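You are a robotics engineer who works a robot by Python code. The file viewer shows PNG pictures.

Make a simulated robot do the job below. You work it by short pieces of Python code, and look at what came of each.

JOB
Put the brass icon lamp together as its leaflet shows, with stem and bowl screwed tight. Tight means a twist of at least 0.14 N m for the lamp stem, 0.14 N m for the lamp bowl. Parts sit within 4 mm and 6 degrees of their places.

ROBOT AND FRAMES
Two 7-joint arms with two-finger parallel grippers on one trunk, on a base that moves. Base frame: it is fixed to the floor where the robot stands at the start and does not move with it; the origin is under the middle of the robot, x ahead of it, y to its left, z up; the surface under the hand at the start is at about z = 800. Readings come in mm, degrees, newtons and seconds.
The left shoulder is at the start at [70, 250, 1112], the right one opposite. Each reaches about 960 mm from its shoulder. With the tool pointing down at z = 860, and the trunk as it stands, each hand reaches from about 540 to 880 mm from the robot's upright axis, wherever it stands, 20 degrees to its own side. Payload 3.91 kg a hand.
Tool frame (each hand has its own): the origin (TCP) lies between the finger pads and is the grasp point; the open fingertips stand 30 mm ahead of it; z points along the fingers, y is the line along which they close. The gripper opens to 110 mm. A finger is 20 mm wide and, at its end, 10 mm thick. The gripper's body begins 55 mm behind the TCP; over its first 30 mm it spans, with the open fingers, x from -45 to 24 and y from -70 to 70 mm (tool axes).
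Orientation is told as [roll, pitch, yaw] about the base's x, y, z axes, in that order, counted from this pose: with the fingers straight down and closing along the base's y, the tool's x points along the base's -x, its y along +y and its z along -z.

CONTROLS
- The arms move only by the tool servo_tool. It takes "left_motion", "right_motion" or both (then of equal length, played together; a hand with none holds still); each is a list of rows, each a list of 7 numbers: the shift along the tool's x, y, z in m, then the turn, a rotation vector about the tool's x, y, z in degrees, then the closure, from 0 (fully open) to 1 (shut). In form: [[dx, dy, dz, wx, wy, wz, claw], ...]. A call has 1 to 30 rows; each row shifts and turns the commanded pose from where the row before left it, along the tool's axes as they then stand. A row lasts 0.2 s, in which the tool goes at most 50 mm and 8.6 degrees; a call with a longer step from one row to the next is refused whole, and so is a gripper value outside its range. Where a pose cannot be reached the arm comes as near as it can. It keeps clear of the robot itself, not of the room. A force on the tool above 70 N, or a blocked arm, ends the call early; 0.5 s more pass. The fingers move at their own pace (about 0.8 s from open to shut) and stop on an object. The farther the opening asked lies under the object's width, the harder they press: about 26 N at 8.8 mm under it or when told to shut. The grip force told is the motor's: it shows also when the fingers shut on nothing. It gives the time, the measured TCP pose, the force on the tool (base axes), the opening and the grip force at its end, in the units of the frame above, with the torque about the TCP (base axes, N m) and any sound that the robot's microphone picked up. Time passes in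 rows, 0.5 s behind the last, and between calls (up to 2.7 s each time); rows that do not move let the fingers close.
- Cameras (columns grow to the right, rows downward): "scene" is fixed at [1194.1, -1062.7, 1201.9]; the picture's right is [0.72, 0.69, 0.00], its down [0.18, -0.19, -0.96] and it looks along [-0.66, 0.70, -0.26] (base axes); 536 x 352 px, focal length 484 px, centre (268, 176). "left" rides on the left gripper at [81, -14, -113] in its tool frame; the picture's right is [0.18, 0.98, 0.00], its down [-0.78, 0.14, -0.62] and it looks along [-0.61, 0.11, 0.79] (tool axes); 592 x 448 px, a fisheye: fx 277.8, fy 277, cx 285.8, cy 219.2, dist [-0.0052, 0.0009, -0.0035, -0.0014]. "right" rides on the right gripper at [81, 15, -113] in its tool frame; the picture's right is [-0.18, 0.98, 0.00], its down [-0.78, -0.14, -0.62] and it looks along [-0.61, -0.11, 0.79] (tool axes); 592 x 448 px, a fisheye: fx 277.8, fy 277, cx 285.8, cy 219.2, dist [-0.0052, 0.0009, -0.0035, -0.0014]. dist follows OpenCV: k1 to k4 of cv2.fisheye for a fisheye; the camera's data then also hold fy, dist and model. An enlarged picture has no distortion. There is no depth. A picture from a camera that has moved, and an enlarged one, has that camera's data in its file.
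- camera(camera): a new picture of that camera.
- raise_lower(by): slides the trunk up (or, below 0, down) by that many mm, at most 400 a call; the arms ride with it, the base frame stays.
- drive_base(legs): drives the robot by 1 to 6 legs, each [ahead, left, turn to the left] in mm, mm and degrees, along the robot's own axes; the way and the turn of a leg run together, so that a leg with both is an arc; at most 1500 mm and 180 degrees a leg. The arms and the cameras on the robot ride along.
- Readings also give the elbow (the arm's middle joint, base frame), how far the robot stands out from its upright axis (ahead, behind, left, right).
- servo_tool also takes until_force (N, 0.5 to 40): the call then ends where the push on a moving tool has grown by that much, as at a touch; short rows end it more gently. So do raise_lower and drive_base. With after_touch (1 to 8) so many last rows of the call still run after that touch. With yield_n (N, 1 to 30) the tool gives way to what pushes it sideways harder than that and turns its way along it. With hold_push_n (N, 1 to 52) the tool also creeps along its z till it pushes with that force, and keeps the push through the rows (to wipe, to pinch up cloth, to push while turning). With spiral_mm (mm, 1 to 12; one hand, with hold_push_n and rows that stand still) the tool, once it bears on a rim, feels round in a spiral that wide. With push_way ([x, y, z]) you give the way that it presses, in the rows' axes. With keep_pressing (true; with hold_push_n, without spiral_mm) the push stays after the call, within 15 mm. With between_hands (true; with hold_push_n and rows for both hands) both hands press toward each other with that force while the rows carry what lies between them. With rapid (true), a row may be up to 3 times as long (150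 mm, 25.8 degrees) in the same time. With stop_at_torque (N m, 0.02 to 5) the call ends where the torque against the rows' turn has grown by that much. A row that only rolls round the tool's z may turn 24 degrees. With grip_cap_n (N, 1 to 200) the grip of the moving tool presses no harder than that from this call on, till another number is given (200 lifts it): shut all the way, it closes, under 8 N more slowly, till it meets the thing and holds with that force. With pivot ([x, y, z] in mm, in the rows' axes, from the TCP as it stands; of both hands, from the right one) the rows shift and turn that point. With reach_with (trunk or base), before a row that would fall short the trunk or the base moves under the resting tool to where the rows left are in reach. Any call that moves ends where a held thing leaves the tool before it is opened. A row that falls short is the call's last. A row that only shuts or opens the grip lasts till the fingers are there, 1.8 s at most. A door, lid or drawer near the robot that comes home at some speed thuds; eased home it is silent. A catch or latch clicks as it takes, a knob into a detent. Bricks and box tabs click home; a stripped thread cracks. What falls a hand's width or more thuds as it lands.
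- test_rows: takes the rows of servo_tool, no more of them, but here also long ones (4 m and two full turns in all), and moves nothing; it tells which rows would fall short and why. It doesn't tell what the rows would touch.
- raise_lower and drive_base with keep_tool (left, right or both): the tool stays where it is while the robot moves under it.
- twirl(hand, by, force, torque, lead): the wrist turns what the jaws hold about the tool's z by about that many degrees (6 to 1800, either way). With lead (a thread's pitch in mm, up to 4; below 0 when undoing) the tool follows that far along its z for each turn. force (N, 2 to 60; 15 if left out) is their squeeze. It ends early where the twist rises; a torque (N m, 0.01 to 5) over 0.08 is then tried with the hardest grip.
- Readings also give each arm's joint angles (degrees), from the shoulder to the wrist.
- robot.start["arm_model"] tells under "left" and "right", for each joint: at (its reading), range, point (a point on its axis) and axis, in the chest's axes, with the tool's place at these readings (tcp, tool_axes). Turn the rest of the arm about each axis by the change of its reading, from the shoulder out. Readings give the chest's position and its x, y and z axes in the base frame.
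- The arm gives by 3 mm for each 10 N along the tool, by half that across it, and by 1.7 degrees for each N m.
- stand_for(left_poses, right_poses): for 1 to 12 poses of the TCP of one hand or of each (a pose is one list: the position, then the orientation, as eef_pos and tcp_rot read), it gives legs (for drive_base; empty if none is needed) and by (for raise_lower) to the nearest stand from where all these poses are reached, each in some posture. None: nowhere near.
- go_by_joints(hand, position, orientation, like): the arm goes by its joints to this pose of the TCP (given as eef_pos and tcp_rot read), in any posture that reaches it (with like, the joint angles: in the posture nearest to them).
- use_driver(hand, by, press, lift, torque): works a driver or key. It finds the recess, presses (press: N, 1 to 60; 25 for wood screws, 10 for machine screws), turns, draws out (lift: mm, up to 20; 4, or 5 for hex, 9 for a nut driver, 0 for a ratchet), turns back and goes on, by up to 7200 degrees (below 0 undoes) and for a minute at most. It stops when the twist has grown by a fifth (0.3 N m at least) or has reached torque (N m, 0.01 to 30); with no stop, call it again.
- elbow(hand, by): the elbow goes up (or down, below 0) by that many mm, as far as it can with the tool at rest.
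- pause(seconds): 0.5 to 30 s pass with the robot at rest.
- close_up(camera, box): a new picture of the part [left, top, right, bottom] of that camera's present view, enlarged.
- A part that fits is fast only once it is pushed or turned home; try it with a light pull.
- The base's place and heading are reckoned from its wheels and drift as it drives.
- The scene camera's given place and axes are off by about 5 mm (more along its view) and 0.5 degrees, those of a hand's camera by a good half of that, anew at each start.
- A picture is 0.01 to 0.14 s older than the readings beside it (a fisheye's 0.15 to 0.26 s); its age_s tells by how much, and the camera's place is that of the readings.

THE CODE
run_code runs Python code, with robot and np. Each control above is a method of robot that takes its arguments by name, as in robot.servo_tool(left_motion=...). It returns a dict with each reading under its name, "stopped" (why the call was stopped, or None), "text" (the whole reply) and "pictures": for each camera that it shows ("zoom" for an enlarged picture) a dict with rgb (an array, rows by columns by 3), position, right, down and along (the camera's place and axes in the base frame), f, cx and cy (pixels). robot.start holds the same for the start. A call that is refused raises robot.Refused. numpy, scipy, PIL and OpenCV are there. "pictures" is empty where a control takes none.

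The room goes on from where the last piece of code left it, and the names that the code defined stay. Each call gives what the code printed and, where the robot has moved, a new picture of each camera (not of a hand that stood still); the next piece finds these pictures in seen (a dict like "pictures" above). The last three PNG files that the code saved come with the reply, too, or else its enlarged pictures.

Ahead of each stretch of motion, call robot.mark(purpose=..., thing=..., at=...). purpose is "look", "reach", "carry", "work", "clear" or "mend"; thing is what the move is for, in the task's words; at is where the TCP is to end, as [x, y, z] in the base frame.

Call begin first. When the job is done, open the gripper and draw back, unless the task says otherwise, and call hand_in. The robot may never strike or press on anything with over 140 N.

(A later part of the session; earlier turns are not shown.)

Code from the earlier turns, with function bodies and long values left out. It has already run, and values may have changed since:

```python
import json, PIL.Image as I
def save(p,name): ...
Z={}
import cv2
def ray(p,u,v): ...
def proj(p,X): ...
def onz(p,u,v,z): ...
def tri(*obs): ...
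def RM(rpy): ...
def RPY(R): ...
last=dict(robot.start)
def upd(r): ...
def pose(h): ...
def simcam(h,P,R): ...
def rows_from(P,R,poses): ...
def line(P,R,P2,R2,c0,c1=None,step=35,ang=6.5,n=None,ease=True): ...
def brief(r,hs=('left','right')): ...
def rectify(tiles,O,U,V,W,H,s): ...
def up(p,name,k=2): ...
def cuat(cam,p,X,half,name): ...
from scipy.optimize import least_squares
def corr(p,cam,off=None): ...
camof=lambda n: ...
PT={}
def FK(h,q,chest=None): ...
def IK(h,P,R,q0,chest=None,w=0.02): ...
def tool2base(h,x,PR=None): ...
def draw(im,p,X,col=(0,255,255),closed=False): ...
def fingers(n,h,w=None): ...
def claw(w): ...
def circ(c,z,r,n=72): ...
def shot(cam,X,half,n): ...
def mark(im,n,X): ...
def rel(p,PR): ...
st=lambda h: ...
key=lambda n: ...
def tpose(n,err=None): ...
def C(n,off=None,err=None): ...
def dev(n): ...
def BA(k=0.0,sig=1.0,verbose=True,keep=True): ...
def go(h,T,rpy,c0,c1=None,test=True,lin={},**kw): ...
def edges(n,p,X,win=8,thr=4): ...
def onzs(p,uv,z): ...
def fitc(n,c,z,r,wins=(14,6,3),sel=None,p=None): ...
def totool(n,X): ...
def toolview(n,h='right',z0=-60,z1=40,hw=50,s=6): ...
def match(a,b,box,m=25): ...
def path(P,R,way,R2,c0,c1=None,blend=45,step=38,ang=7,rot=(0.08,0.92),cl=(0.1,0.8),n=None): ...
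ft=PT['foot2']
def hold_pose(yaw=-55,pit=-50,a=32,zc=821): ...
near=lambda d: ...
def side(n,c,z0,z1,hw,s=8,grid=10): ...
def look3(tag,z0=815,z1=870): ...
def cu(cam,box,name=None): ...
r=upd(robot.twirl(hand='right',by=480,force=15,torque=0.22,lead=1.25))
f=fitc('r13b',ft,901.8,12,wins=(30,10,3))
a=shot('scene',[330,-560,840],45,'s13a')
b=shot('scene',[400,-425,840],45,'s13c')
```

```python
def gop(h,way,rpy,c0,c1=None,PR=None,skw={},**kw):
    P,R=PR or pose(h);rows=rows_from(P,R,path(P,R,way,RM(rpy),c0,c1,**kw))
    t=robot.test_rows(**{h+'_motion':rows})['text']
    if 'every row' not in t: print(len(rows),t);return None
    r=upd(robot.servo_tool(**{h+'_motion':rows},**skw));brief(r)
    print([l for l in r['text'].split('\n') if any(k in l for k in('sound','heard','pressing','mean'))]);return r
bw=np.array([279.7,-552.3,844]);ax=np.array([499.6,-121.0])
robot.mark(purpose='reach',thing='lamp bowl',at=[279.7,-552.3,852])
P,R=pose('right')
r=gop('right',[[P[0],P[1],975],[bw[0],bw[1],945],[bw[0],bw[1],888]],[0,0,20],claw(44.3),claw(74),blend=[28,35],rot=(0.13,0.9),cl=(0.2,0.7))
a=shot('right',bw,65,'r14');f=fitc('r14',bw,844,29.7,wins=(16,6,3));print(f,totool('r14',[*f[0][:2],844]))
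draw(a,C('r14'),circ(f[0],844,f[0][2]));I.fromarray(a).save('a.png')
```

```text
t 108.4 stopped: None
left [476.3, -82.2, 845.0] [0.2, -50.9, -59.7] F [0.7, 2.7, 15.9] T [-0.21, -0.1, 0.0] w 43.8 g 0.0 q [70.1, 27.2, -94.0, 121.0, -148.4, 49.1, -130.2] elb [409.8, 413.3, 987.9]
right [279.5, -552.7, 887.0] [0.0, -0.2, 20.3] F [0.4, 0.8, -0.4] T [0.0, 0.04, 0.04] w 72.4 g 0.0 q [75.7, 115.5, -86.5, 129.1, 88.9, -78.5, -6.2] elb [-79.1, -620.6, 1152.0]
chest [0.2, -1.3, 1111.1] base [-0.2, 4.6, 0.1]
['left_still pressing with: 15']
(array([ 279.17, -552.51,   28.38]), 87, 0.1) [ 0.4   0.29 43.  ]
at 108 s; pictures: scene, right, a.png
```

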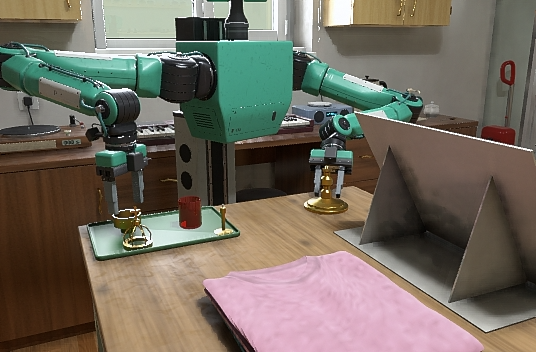

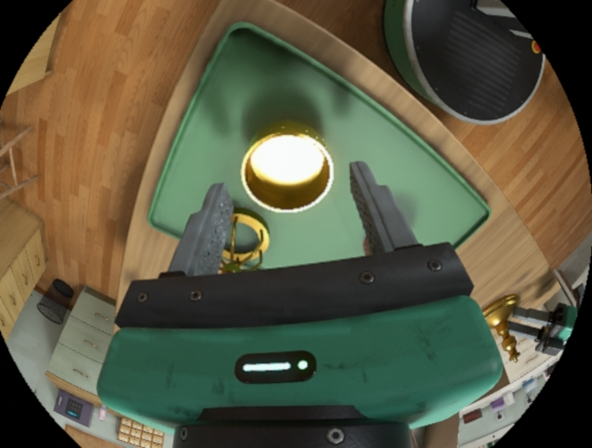

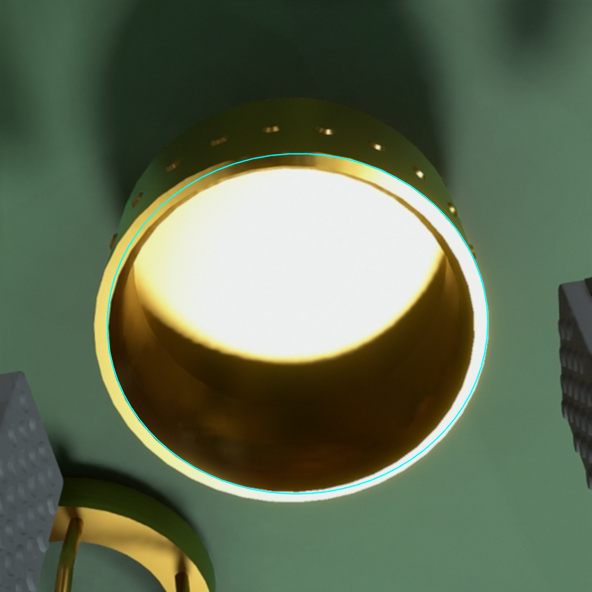

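```python
def c3(n,pts,z):
    Q=onzs(C(n),np.array(pts,float),z);x=least_squares(lambda x:np.hypot(Q[:,0]-x[0],Q[:,1]-x[1])-x[2],[*Q.mean(0)[:2],20]).x;return x
x=c3('r14',[(94,325),(488,320),(298,153),(290,502)],844);f=fitc('r14',x,844,x[2],wins=(4,2));e=totool('r14',[*f[0][:2],844]);print(x,f,e)
P,R=pose('right')
r=go('right',[f[0][0],f[0][1],851.5],[0,0,20],claw(70),lin=dict(n=4))
a=shot('right',bw,80,'r15');draw(a,C('r15'),circ(pose('right')[0],844,29.7))
shot('scene',bw,30,'s15');b=fingers('s15','right');draw(b,C('s15'),circ(pose('right')[0],844,29.7))
I.fromarray(np.hstack([a,cv2.resize(b,(901,592))])).save('a.png')
```

```text
[ 280.17 -553.24   29.37] (array([ 280.  , -553.3 ,   29.41]), 141, 0.03) [-0.11 -0.74 43.  ]
t 109.5 stopped: None
right [278.9, -553.0, 851.1] [0.4, 0.0, 19.6] F [-0.6, 0.0, -0.4] T [0.03, 0.01, 0.0] w 69.5 g 0.0 q [74.2, 114.0, -91.2, 128.1, 85.5, -73.6, -5.0] elb [-70.2, -621.7, 1147.2]
chest [2.7, -0.5, 1109.5] base [-0.2, 4.6, 0.1]
at 110 s; pictures: scene, right, a.png
```

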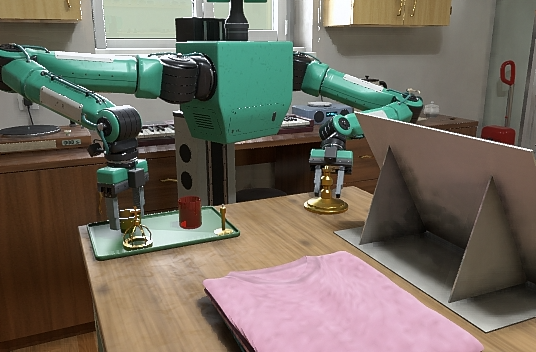

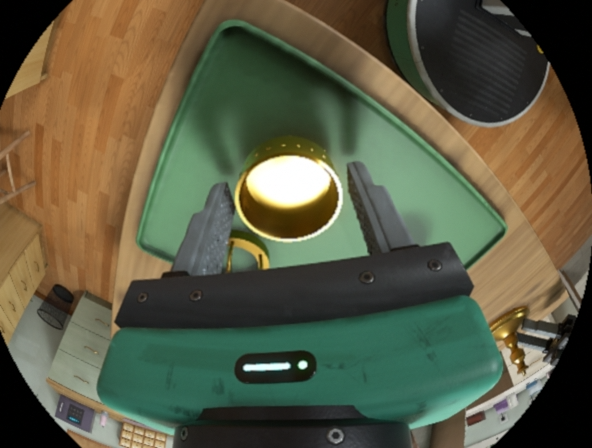

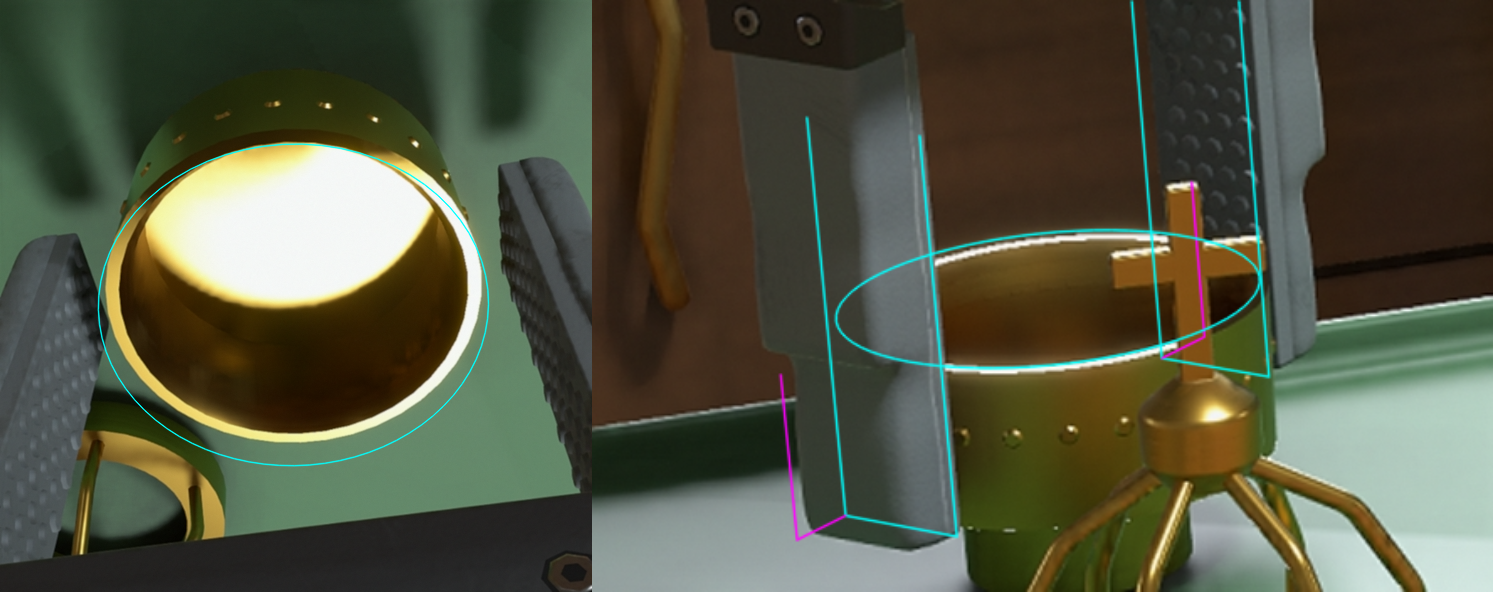

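```python
for z in(842,843,844):
    x=c3('r15',[(106,285),(482,285),(294,129),(290,442)],z);f=fitc('r15',x,z,x[2],wins=(4,2));print(z,f,totool('r15',[*f[0][:2],z]))
print(dev('r15'))
I.fromarray(side('s15',[279.7,-552.6],795,875,55,10,10)).save('a.png')
```

```text
842 (array([ 276.49, -553.34,   28.6 ]), 139, 0.042) [2.39 0.42 9.1 ]
843 (array([ 275.82, -553.48,   28.36]), 139, 0.042) [3.06 0.53 8.1 ]
844 (array([ 275.16, -553.61,   28.13]), 139, 0.041) [3.72 0.63 7.1 ]
[ 0.67 -0.93  0.4 ]
s15 right is [0.49 0.87 0.  ]
at 110 s; pictures: a.png
```

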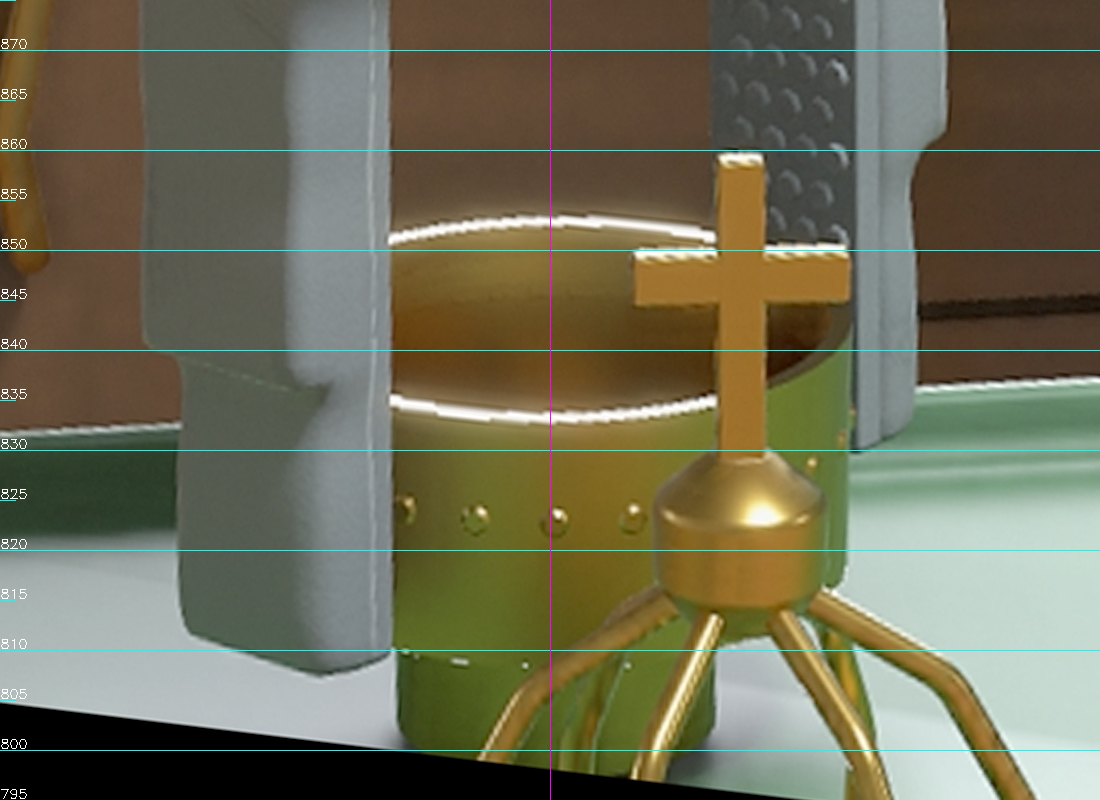

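```python
for n,hf in(('r15b',80),('r15c',62)):
    a=shot('right',bw,hf,n);print(Z[n]['age_s'],Z[n]['position'],Z['r15']['position'])
    z=842.3;f=fitc(n,[276.3,-553.4],z,28.9,wins=(5,4,2));print(z,f,totool(n,[*f[0][:2],z]))
a=fingers('r15b','right');draw(a,C('r15b'),circ(f[0],z,f[0][2]))
I.fromarray(np.hstack([a,fingers('r15','right')])).save('a.png')
```

```text
0.224 [ 198.6 -568.   964.6] [ 198.6 -568.   964.6]
842.3 (array([ 276.28, -553.38,   28.53]), 133, 0.041) [2.59 0.46 8.8 ]
0.224 [ 198.6 -568.   964.6] [ 198.6 -568.   964.6]
842.3 (array([ 276.26, -553.41,   28.49]), 142, 0.033) [2.63 0.44 8.8 ]
at 110 s; pictures: a.png
```

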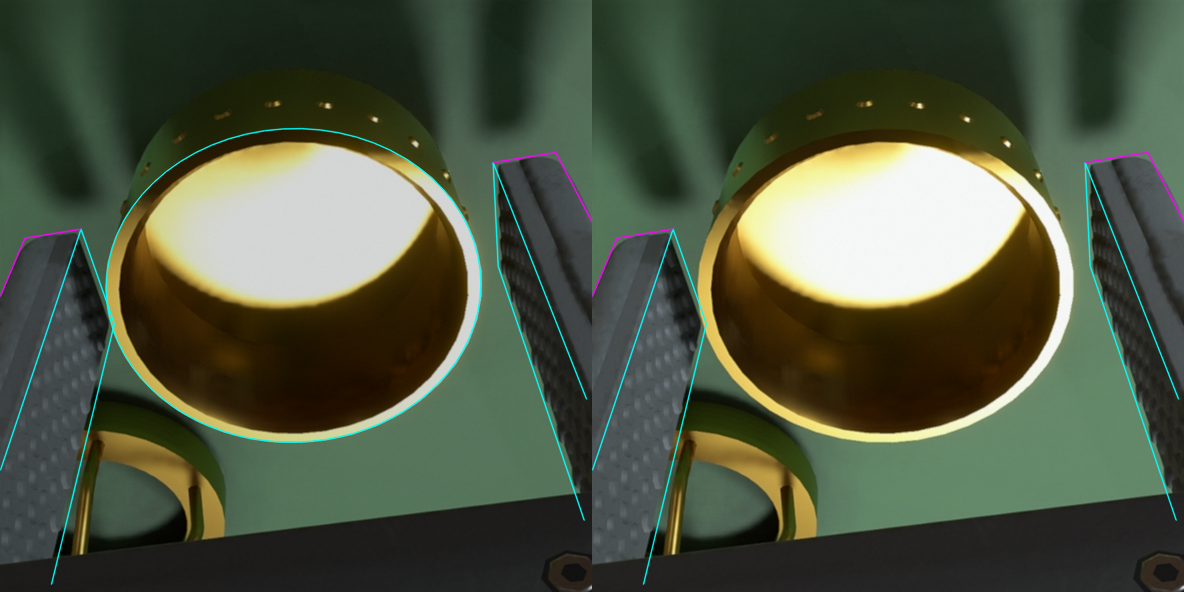

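```python
r=upd(robot.pause(seconds=0.5));brief(r,('right',));T0=np.array(r['right_wrist_torque'])
n='r16';a=shot('right',bw,70,n);P,R=pose('right')
def fitR(n,c,z,r,wins=(6,4,2),sel=None,rt=None):
    f=fitc(n,c,z,r,wins=wins,sel=sel);o=C(n)['position'];X=np.array([*f[0][:2],z]);X2=o+(X-o)*(rt or r)/f[0][2]
    print(n,f,'tool(z given)',totool(n,X),'tool(r given)',totool(n,X2));return f,X,X2
f,X,X2=fitR(n,P+R[:,0]*0.4,842.5,29.5)
draw(a,C(n),circ(f[0],842.5,f[0][2]));shot('scene',bw,30,'s16')
I.fromarray(np.hstack([cv2.resize(a,(800,800)),side('s16',[279.7,-552.6],795,875,55,10,10)])).save('a.png')
```

```text
t 110.0 stopped: None
right [278.5, -553.0, 851.4] [0.4, -0.1, 19.7] F [-0.4, 0.6, -0.1] T [0.0, -0.02, 0.02] w 69.5 g 0.0 q [74.2, 114.1, -91.2, 128.2, 85.5, -73.6, -5.0] elb [-68.1, -623.0, 1146.4]
chest [2.5, -0.4, 1109.5] base [-0.2, 4.6, 0.1]
r16 (array([ 278.22, -553.39,   29.26]), 42, 0.055) tool(z given) [ 0.41 -0.33  8.9 ] tool(r given) [-0.27 -0.44  9.89]
s16 right is [0.49 0.87 0.  ]
at 110 s; pictures: scene, a.png
```

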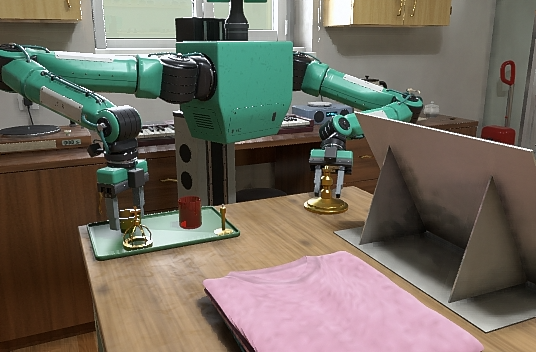

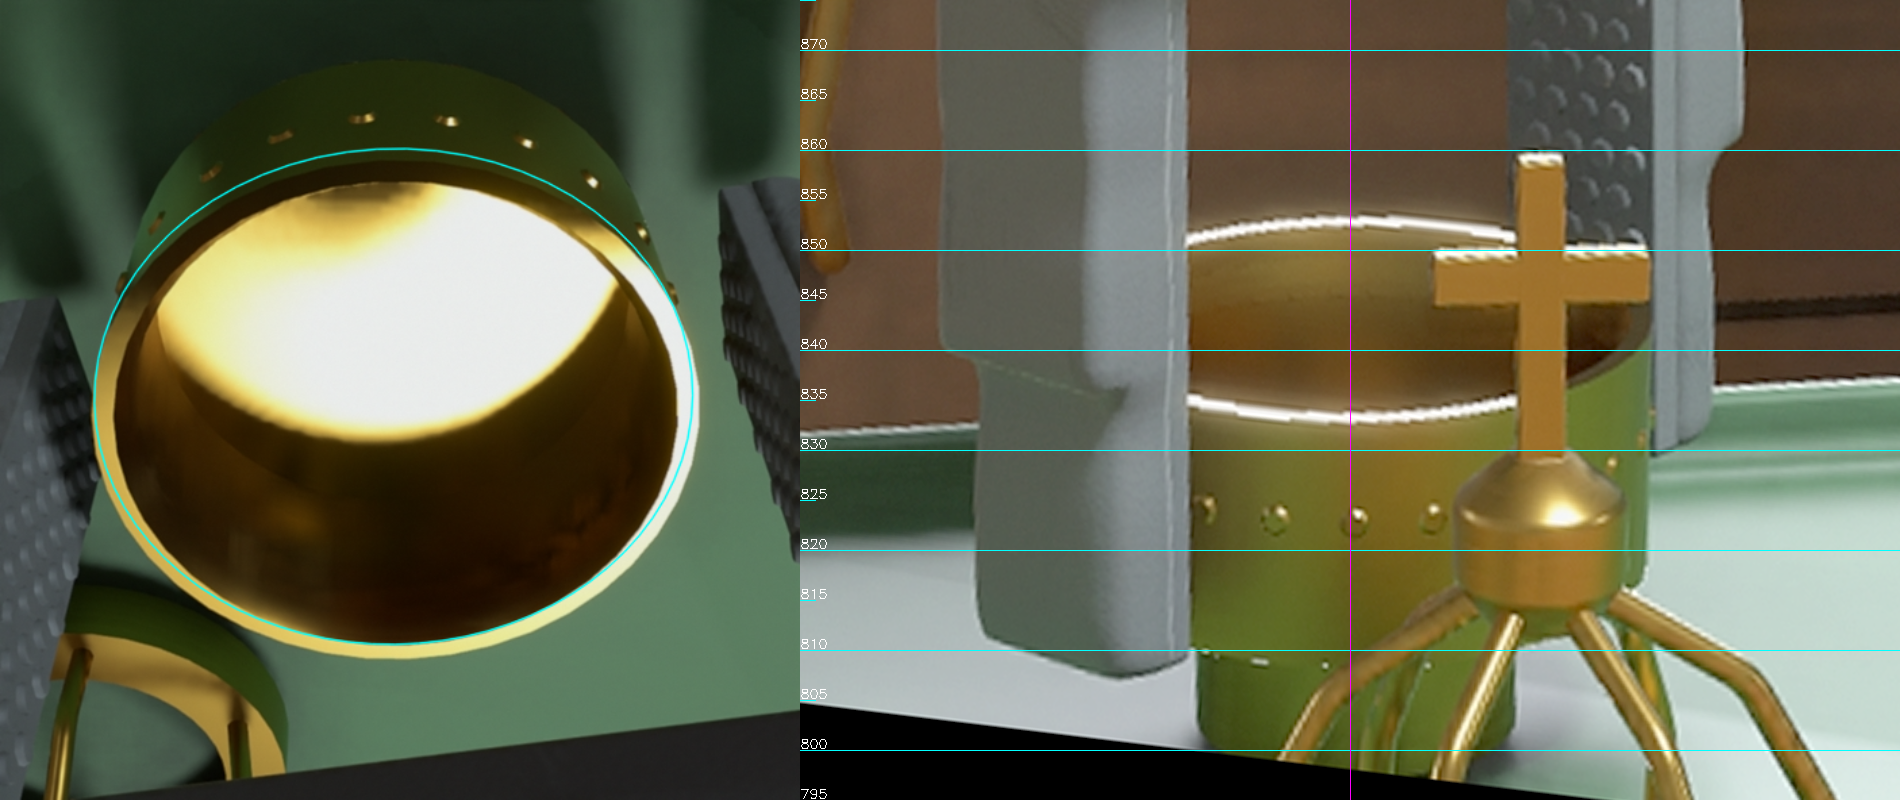

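```python
k=592/800;x=c3(n,np.array([(94,410),(699,405),(396,161),(392,658)])*k,842.5)
f,X,X2=fitR(n,x,842.5,x[2],wins=(4,2),rt=29.5)
e=(totool(n,X)+totool(n,X2))/2;ex=float(np.clip((e[0]-0.5)/2,-1.5,0));ey=float(np.clip(e[1],-1,1));print(ex,ey)
r=upd(robot.servo_tool(right_motion=[[ex/1000,ey/1000,0,0,0,0,claw(64)],[0,0,0,0,0,0,1],[0,0,0,0,0,0,1]],grip_cap_n=200));brief(r,('right',))
n='r17';a=shot('right',bw,70,n);P,R=pose('right');f,X,X2=fitR(n,P-R[:,0]*0.5,P[2]-9,29.8,wins=(7,4,2),rt=29.5)
draw(a,C(n),circ(f[0],P[2]-9,f[0][2]));I.fromarray(a).save('a.png')
```

```text
r16 (array([ 279.81, -552.88,   29.85]), 142, 0.034) tool(z given) [-1.25 -0.39  8.9 ] tool(r given) [-0.26 -0.23  7.48]
-0.6293204865146604 -0.3141531721824198
t 111.2 stopped: None
right [279.1, -552.4, 851.7] [0.0, 0.1, 19.6] F [0.2, -0.4, 0.6] T [0.02, -0.01, 0.0] w 57.7 g 26.2 q [74.0, 113.9, -91.0, 128.3, 85.3, -73.7, -4.7] elb [-69.9, -623.5, 1151.8]
chest [2.5, -0.4, 1109.5] base [-0.2, 4.6, 0.1]
r17 (array([ 279.4 , -552.57,   29.84]), 125, 0.077) tool(z given) [-0.24 -0.26  9.  ] tool(r given) [ 0.72 -0.11  7.61]
at 111 s; pictures: scene, right, a.png
```

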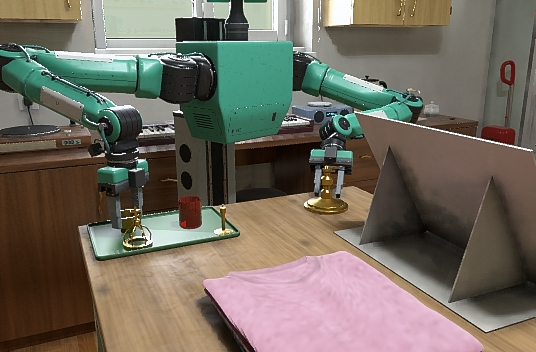

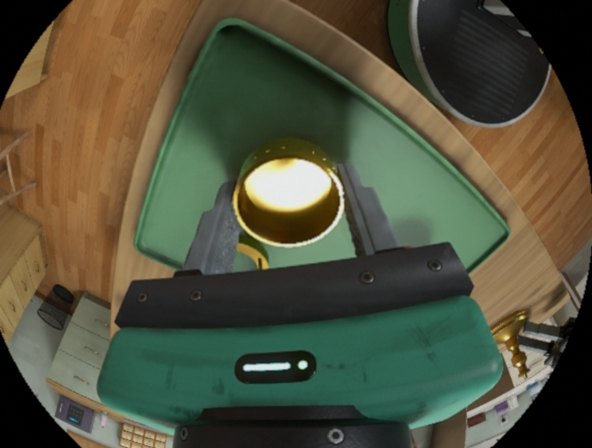

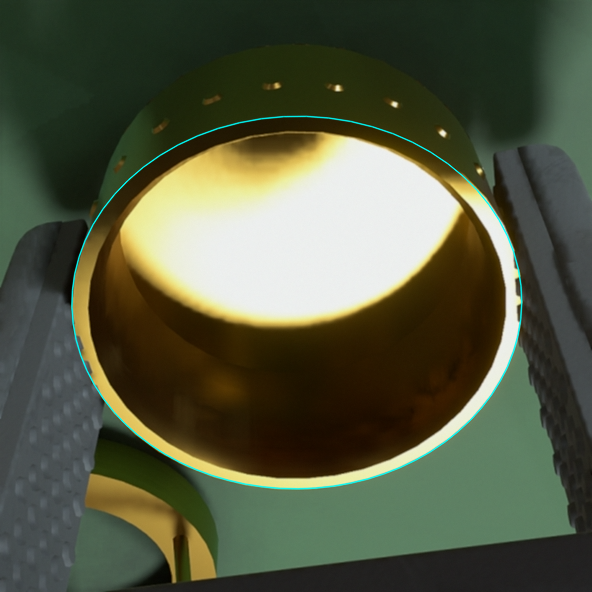

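```python
def gop(h,way,rpy,c0,c1=None,PR=None,skw={},still=2,**kw):
    P,R=PR or pose(h);rows=rows_from(P,R,path(P,R,way,RM(rpy),c0,c1,**kw))
    rows+=[[0,0,0,0,0,0,rows[-1][6]]]*min(still,30-len(rows))
    t=robot.test_rows(**{h+'_motion':rows})['text']
    if 'every row' not in t: print(len(rows),t);return None
    r=upd(robot.servo_tool(**{h+'_motion':rows},**skw));brief(r)
    print([l for l in r['text'].split('\n') if any(k in l for k in('sound','heard','pressing','mean'))]);return r
robot.mark(purpose='carry',thing='lamp bowl',at=[499.6,-121.0,955])
P,R=pose('right')
r=gop('right',[[P[0],P[1],955],[ax[0],ax[1],1005],[ax[0],ax[1],968]],[0,0,35],1,blend=[45,22])
def lookz(tag,zc,hw=35,s=9,dz=40):
    shot('scene',[*ax,zc],30,'s'+tag);shot('right',[*ax,815],65,'r'+tag)
    n='r'+tag;P,R=pose('right');a=Z[n]['rgb'].copy()
    b=side('s'+tag,ft,zc-dz,zc+dz,hw,s,0)
    for z,r_ in((831.8,14),(806,56)):draw(a,C(n),circ(P,z,r_))
    I.fromarray(np.hstack([cv2.resize(a,(b.shape[0],)*2),b])).save('v.png')
lookz('18',925)
```

```text
t 116.1 stopped: None
left [476.2, -82.2, 845.0] [0.0, -51.0, -59.6] F [1.9, 0.6, 15.8] T [-0.18, -0.1, 0.08] w 43.8 g 0.1 q [70.0, 27.1, -93.9, 121.3, -148.7, 49.5, -130.0] elb [413.6, 414.3, 985.6]
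right [500.8, -121.3, 968.1] [0.2, -0.1, 34.8] F [0.3, 0.5, -1.3] T [0.04, -0.03, -0.03] w 57.7 g 25.4 q [87.8, 37.0, -79.6, 114.9, 92.1, -98.7, 43.1] elb [403.8, -477.6, 1100.5]
chest [2.9, -0.6, 1110.6] base [-0.2, 4.6, 0.1]
['left_mean force: [0.1, 0.31, 15.34]', 'left_still pressing with: 15', 'right_mean force: [-0.25, -0.05, -2.08]']
s18 right is [0.81 0.59 0.  ]
at 116 s; pictures: scene, right, v.png
```

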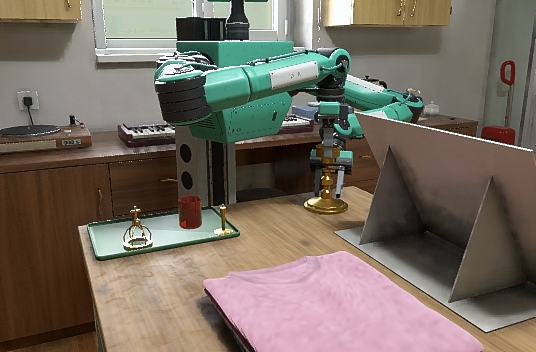

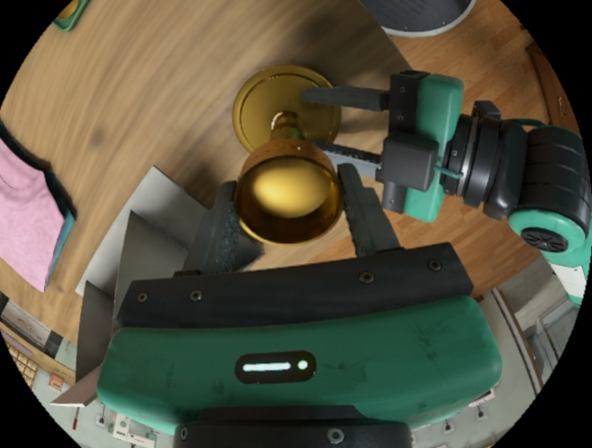

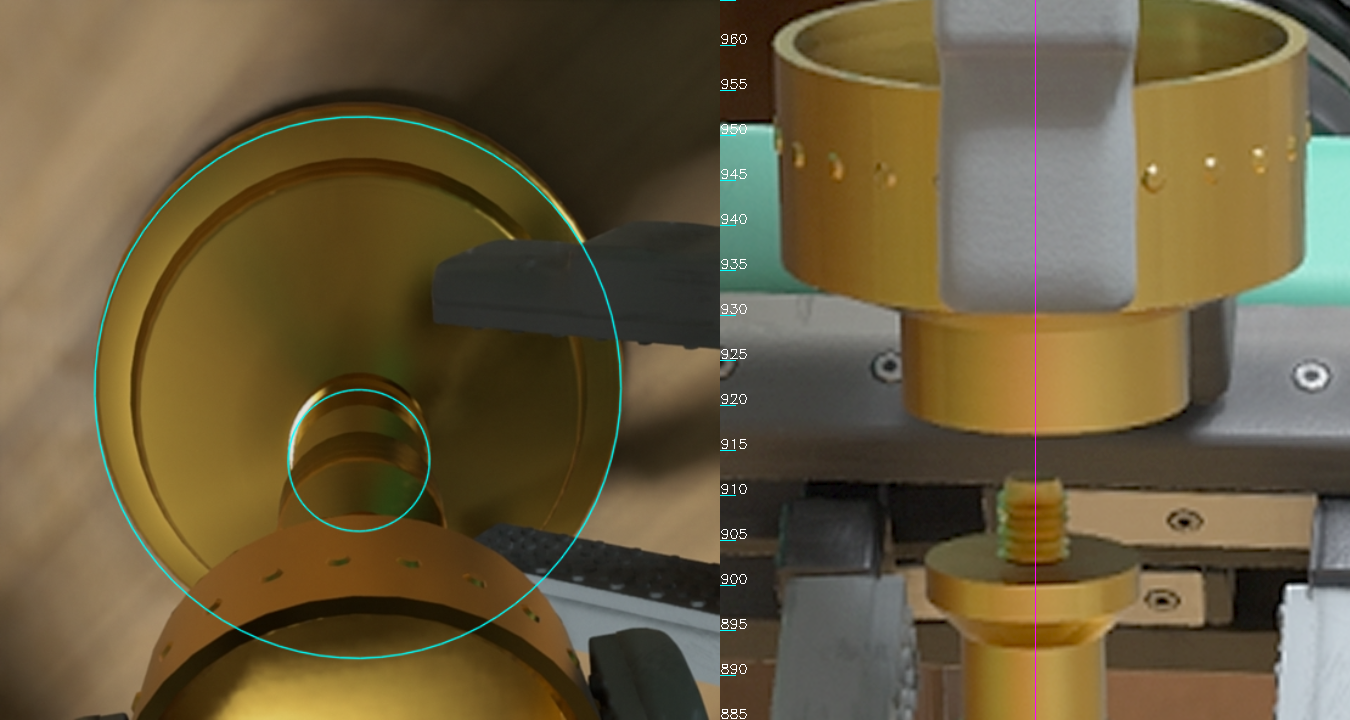

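```python
rows=[[0.0008,0.0004,0.002,0,0.5,0,1],[0,0,0.003,0,0,0,1],[0,0,0.002,0,0,0,1]]+[[0,0,0,0,0,0,1]]*5
r=upd(robot.servo_tool(right_motion=rows,hold_push_n=4));brief(r);print(r.get('right_mean force'))
lookz('19',925)
```

```text
t 117.9 stopped: None
left [476.2, -82.1, 844.9] [0.0, -51.0, -59.6] F [0.0, 0.5, 16.3] T [-0.24, -0.13, 0.0] w 43.8 g 0.0 q [70.0, 27.1, -93.9, 121.2, -148.8, 49.4, -130.0] elb [413.6, 414.3, 985.6]
right [499.4, -121.4, 956.3] [0.4, 0.4, 35.6] F [1.8, 2.0, 0.7] T [0.11, 0.07, 0.0] w 57.7 g 25.7 q [86.6, 37.0, -80.3, 114.9, 91.1, -98.2, 42.5] elb [402.0, -476.0, 1094.0]
chest [2.5, -0.4, 1110.6] base [-0.2, 4.6, 0.1]
[-0.25, 0.56, 1.19]
s19 right is [0.81 0.59 0.  ]
at 118 s; pictures: scene, right, v.png
```

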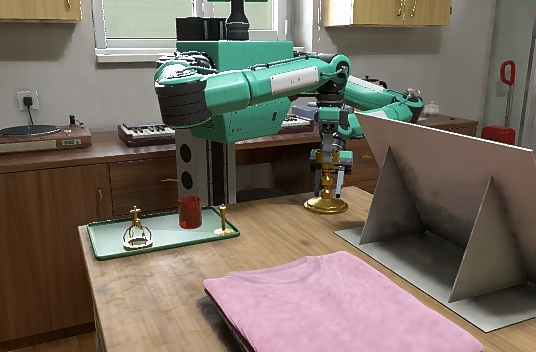

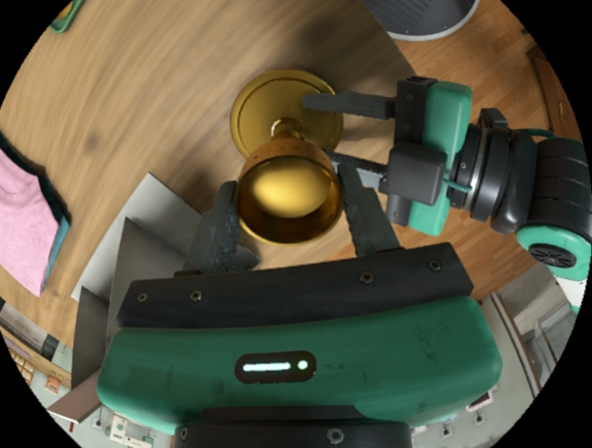

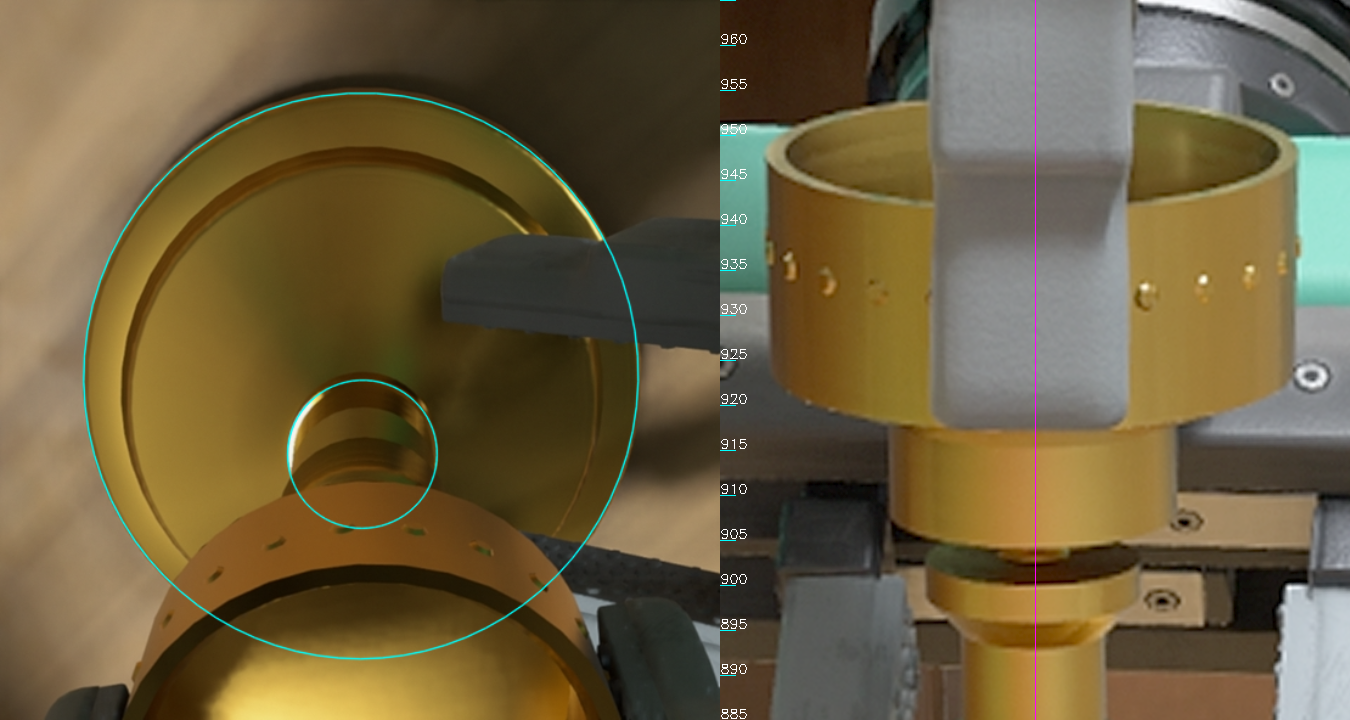

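```python
robot.mark(purpose='work',thing='lamp bowl',at=[499.5,-121,951])
r=upd(robot.twirl(hand='right',by=660,force=15,torque=0.22,lead=1.25));brief(r);print(r['text'].split('chest axes')[1])
lookz('20',925)
```

```text
t 148.8 stopped: None
left [476.2, -82.2, 844.9] [0.0, -51.0, -59.6] F [0.5, 1.0, 15.0] T [-0.25, -0.11, 0.04] w 43.8 g 0.3 q [70.1, 27.1, -93.9, 121.3, -148.6, 49.5, -130.0] elb [413.1, 414.6, 981.3]
right [497.8, -120.7, 952.6] [0.6, 0.3, 94.7] F [-0.4, 0.1, -0.8] T [-0.02, -0.02, 0.01] w 72.9 g 0.1 q [76.3, 34.5, -68.3, 115.0, 85.7, -107.6, -16.9] elb [401.9, -465.2, 1037.1]
chest [3.6, -1.3, 1109.9] base [-0.2, 4.6, 0.1]
: [[1.0, 0.0, -0.0028], [0.0, 1.0, 0.0], [0.0028, 0.0, 1.0]]
fingers rolled: 660.0
strokes: 6
s20 right is [0.81 0.59 0.  ]
at 149 s; pictures: scene, right, v.png
```

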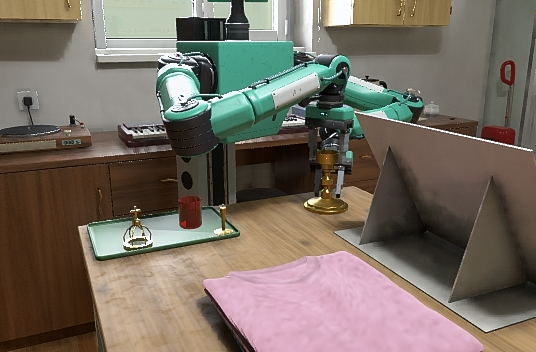

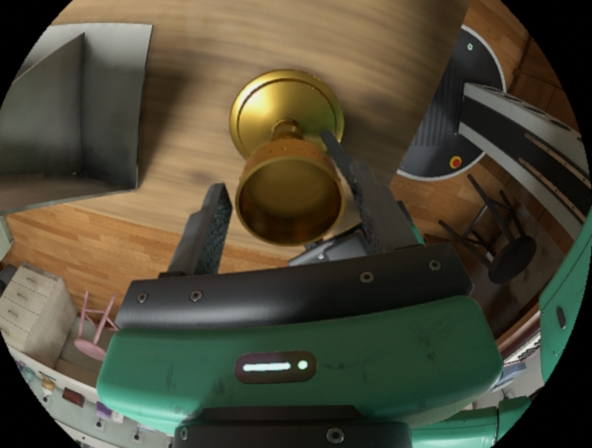

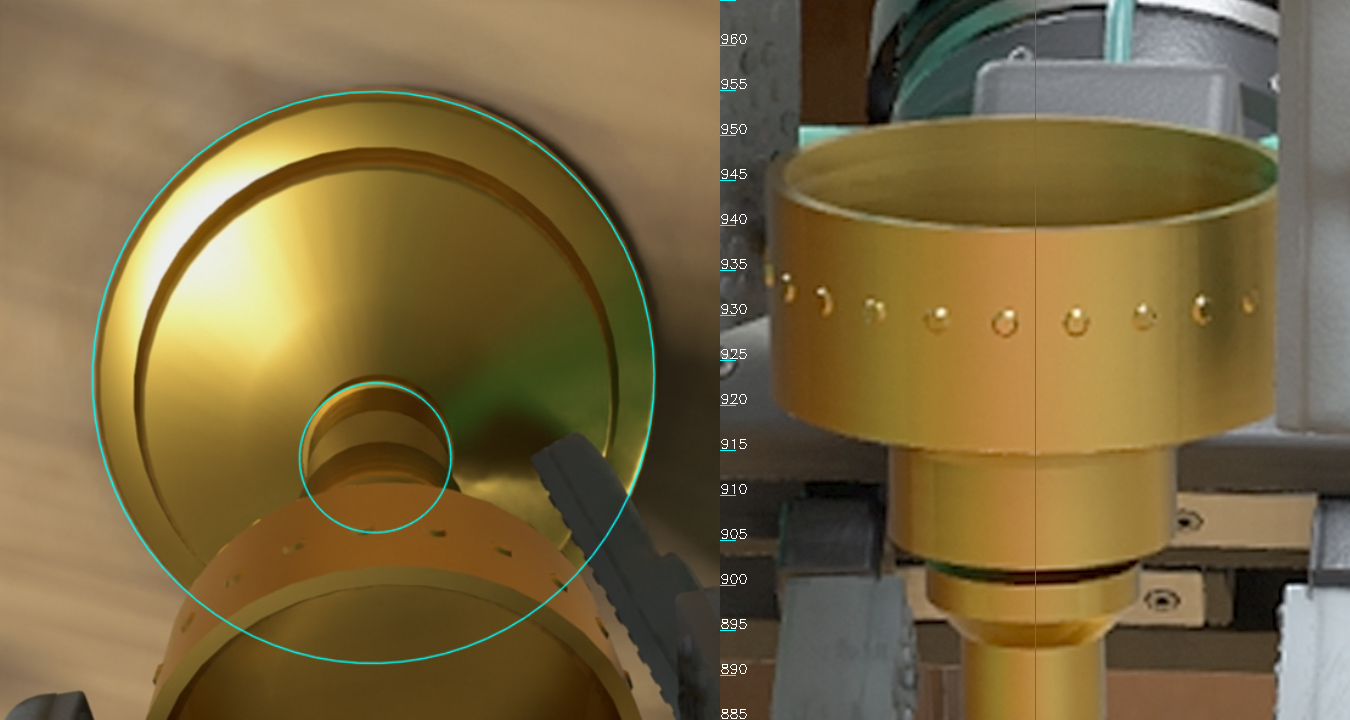

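```python
n='r20b';shot('right',[*ax,945],70,n);P,R=pose('right');f,X,X2=fitR(n,P,945.3,29.7,wins=(12,6,3),rt=29.6)
r=upd(robot.twirl(hand='right',by=660,force=15,torque=0.22,lead=1.25));brief(r);print(r['text'].split('chest axes')[1])
lookz('21',925)
```

```text
r20b (array([ 497.03, -121.26,   29.29]), 141, 0.035) tool(z given) [0.46 0.74 7.31] tool(r given) [-0.41  0.61  8.57]
t 174.6 stopped: None
left [476.2, -82.2, 844.9] [0.0, -51.0, -59.6] F [0.2, 0.9, 14.2] T [-0.24, -0.16, 0.0] w 43.8 g 0.8 q [70.1, 27.1, -93.9, 121.3, -148.7, 49.5, -130.0] elb [412.2, 413.6, 983.5]
right [499.1, -120.4, 951.4] [0.3, 0.6, -25.6] F [0.2, 0.0, 0.5] T [0.02, -0.02, 0.0] w 72.9 g 0.1 q [67.6, 31.5, -57.9, 115.3, 80.5, -114.9, 101.9] elb [400.3, -444.3, 986.2]
chest [3.5, -1.3, 1109.9] base [-0.2, 4.6, 0.1]
: [[1.0, -0.0001, -0.0028], [0.0001, 1.0, 0.0], [0.0028, 0.0, 1.0]]
fingers rolled: 660.0
strokes: 5
s21 right is [0.81 0.59 0.  ]
at 175 s; pictures: scene, right, v.png
```

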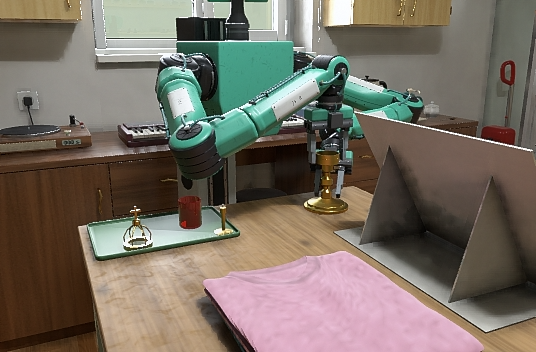

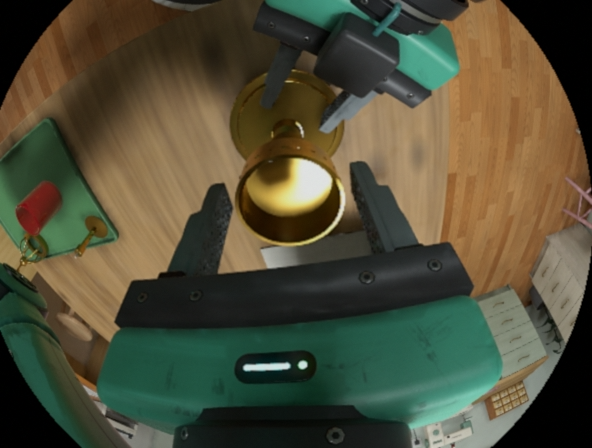

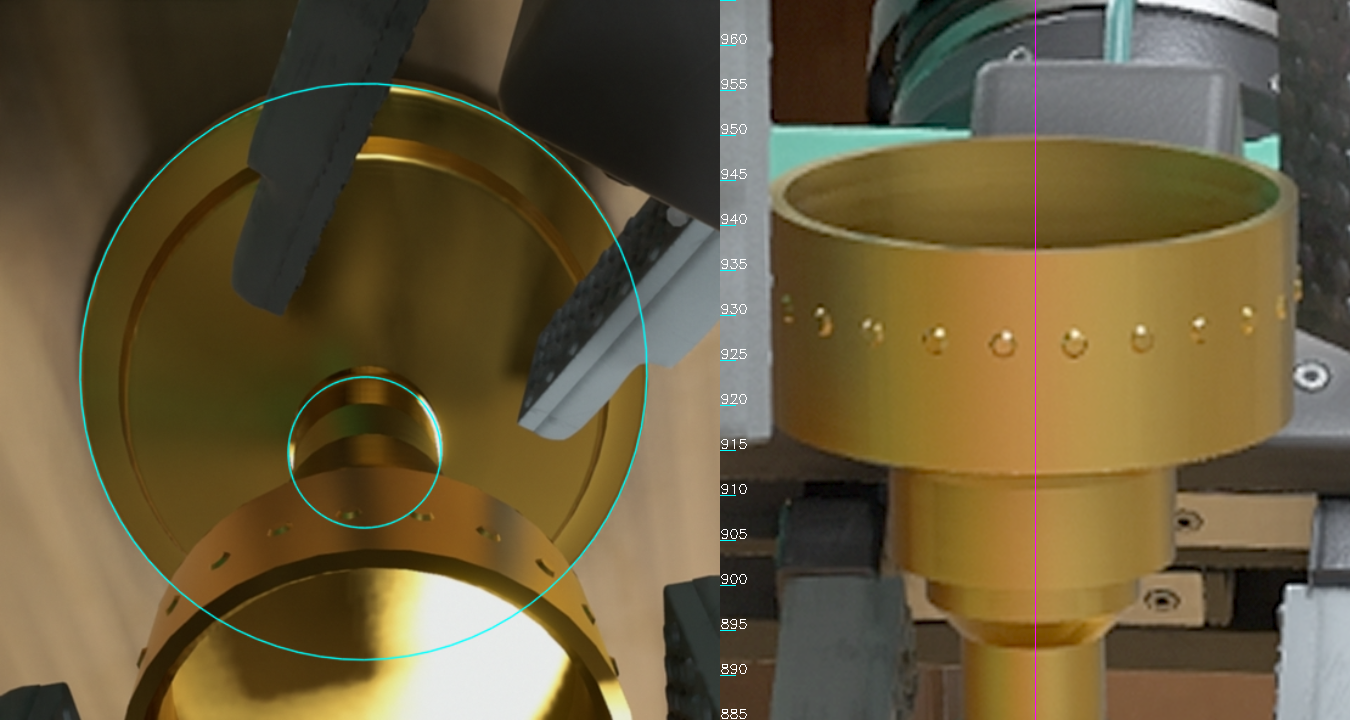

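```python
r=gop('right',[[499.1,-120.9,951.3]],[0,0,35],claw(73.5),n=9,rot=(0,1),still=0) if False else go('right',[499.1,-120.8,951.3],[0,0,35],claw(73),lin=dict(n=8,ease=False))
r=upd(robot.twirl(hand='right',by=300,force=12,torque=0.22,lead=1.25));brief(r);print(r['text'].split('chest axes')[1])
lookz('22',925)
```

```text
t 176.6 stopped: None
right [499.0, -120.6, 951.2] [0.1, -0.2, 35.0] F [-0.3, 0.3, 0.2] T [0.0, -0.01, -0.01] w 72.9 g 0.1 q [82.5, 36.6, -76.2, 115.6, 88.2, -100.8, 43.1] elb [400.7, -473.2, 1072.8]
chest [2.6, -0.2, 1111.1] base [-0.2, 4.6, 0.1]
t 191.7 stopped: the twist at the wrist rose to the torque asked for
left [476.2, -82.2, 844.9] [0.0, -51.0, -59.6] F [1.4, 0.9, 16.0] T [-0.26, -0.11, 0.01] w 43.8 g 0.2 q [69.9, 27.1, -94.0, 121.2, -148.8, 49.4, -130.0] elb [411.9, 414.7, 982.3]
right [499.4, -121.2, 952.3] [-0.1, -0.2, 95.2] F [-0.9, 0.3, -0.2] T [0.01, -0.02, 0.05] w 74.5 g 0.1 q [79.7, 35.8, -72.6, 115.4, 86.9, -103.5, -17.4] elb [401.9, -469.0, 1055.9]
chest [2.6, -0.2, 1111.1] base [-0.2, 4.6, 0.1]
: [[1.0, 0.0, -0.0028], [0.0, 1.0, 0.0], [0.0028, 0.0, 1.0]]
fingers rolled: 113.0
strokes: 4
stopped: the twist at the wrist rose to the torque asked for
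s22 right is [0.81 0.59 0.  ]
at 192 s; pictures: scene, right, v.png
```

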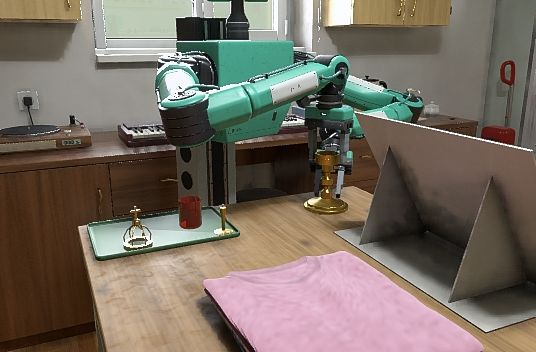

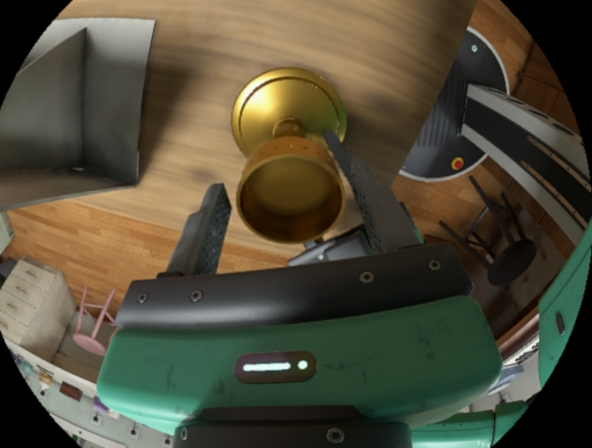

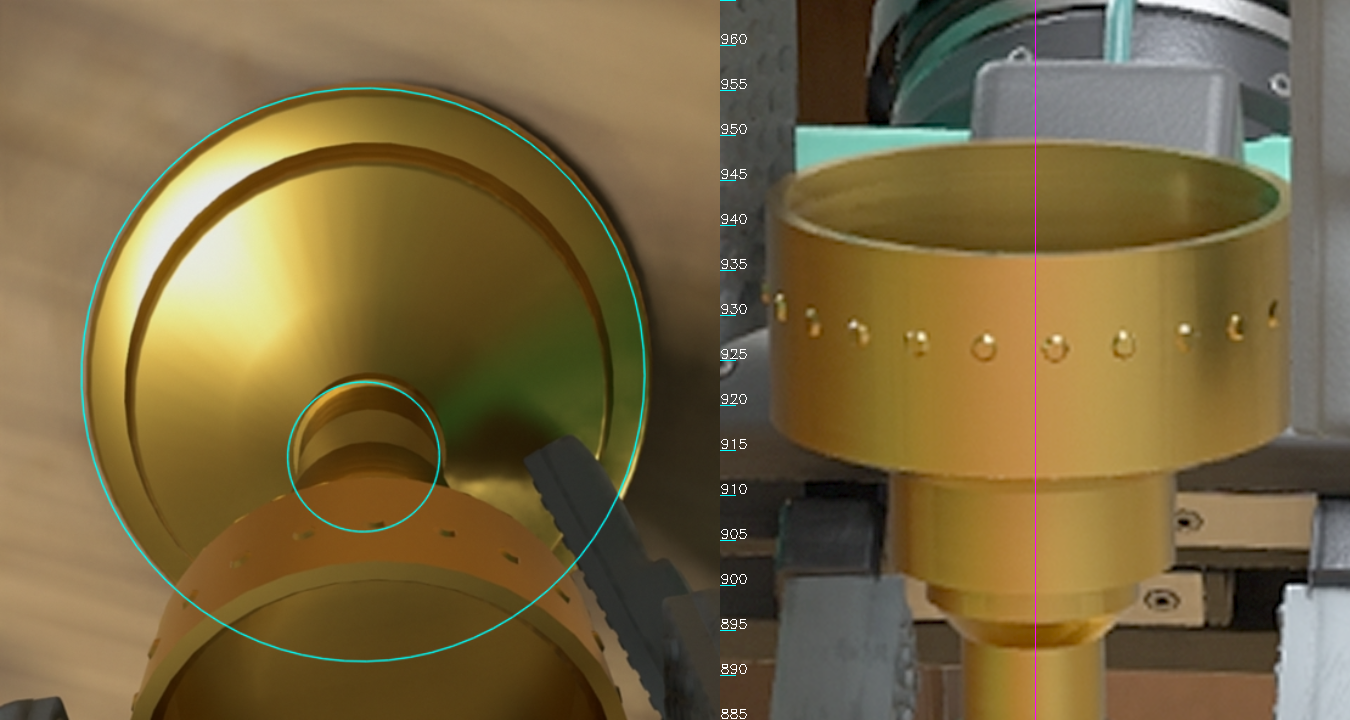

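```python
r=upd(robot.servo_tool(right_motion=[[0,0,0,0,0,0,1],[0,0,0,0,0,0,1]],grip_cap_n=200));brief(r)
r=upd(robot.servo_tool(right_motion=[[0,0,0,0,0,0.2,1]]*25,stop_at_torque=0.18));brief(r);print(r['text'].split('chest axes')[1])
for i in range(2):
    r=upd(robot.pause(seconds=0.5));print(r['right_wrist_torque'],r['right_tcp_rot'],r['right_mean force'],r['left_wrist_torque'],r['left_mean force'])
```

```text
t 192.7 stopped: None
left [476.2, -82.2, 844.9] [0.1, -51.0, -59.6] F [1.3, 0.3, 15.8] T [-0.2, -0.1, 0.02] w 43.8 g 0.6 q [69.9, 27.1, -94.0, 121.2, -148.8, 49.4, -130.0] elb [411.9, 414.7, 982.3]
right [499.1, -121.3, 951.9] [0.0, -0.3, 95.2] F [-1.5, 0.5, 1.9] T [0.01, 0.0, -0.02] w 58.1 g 25.8 q [79.6, 35.8, -72.6, 115.3, 87.0, -103.5, -17.4] elb [401.9, -469.0, 1055.9]
chest [2.3, -0.1, 1111.1] base [-0.2, 4.6, 0.1]
t 193.9 stopped: stopped in row 4 (right hand): the torque grew by the amount asked; the commanded pose is now the measured one
left [476.2, -82.2, 844.9] [0.0, -51.0, -59.6] F [0.5, 1.0, 15.5] T [-0.26, -0.13, -0.02] w 43.8 g 0.6 q [69.9, 27.1, -94.0, 121.2, -148.8, 49.4, -130.0] elb [411.9, 414.7, 982.3]
right [499.2, -121.2, 951.9] [0.0, -0.3, 95.1] F [-2.3, 0.4, -0.1] T [-0.03, -0.05, -0.01] w 58.1 g 25.8 q [82.9, 36.6, -76.5, 115.4, 88.7, -100.6, -17.3] elb [402.3, -470.4, 1075.6]
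chest [2.4, -0.2, 1111.1] base [-0.2, 4.6, 0.1]
: [[1.0, 0.0, -0.0026], [0.0, 1.0, 0.0001], [0.0026, -0.0001, 1.0]]
stopped in row 4 (right hand): the torque grew by the amount asked; the commanded pose is now the measured one
[0.02, -0.05, 0.02] [0.0, -0.3, 95.1] [-2.61, 0.18, 0.13] [-0.24, -0.11, 0.01] [0.39, 0.75, 15.39]
[0.02, -0.04, 0.03] [0.0, -0.3, 95.1] [-2.87, 0.22, 0.03] [-0.22, -0.15, -0.04] [0.91, 0.91, 15.29]
at 195 s; pictures: scene, right
```

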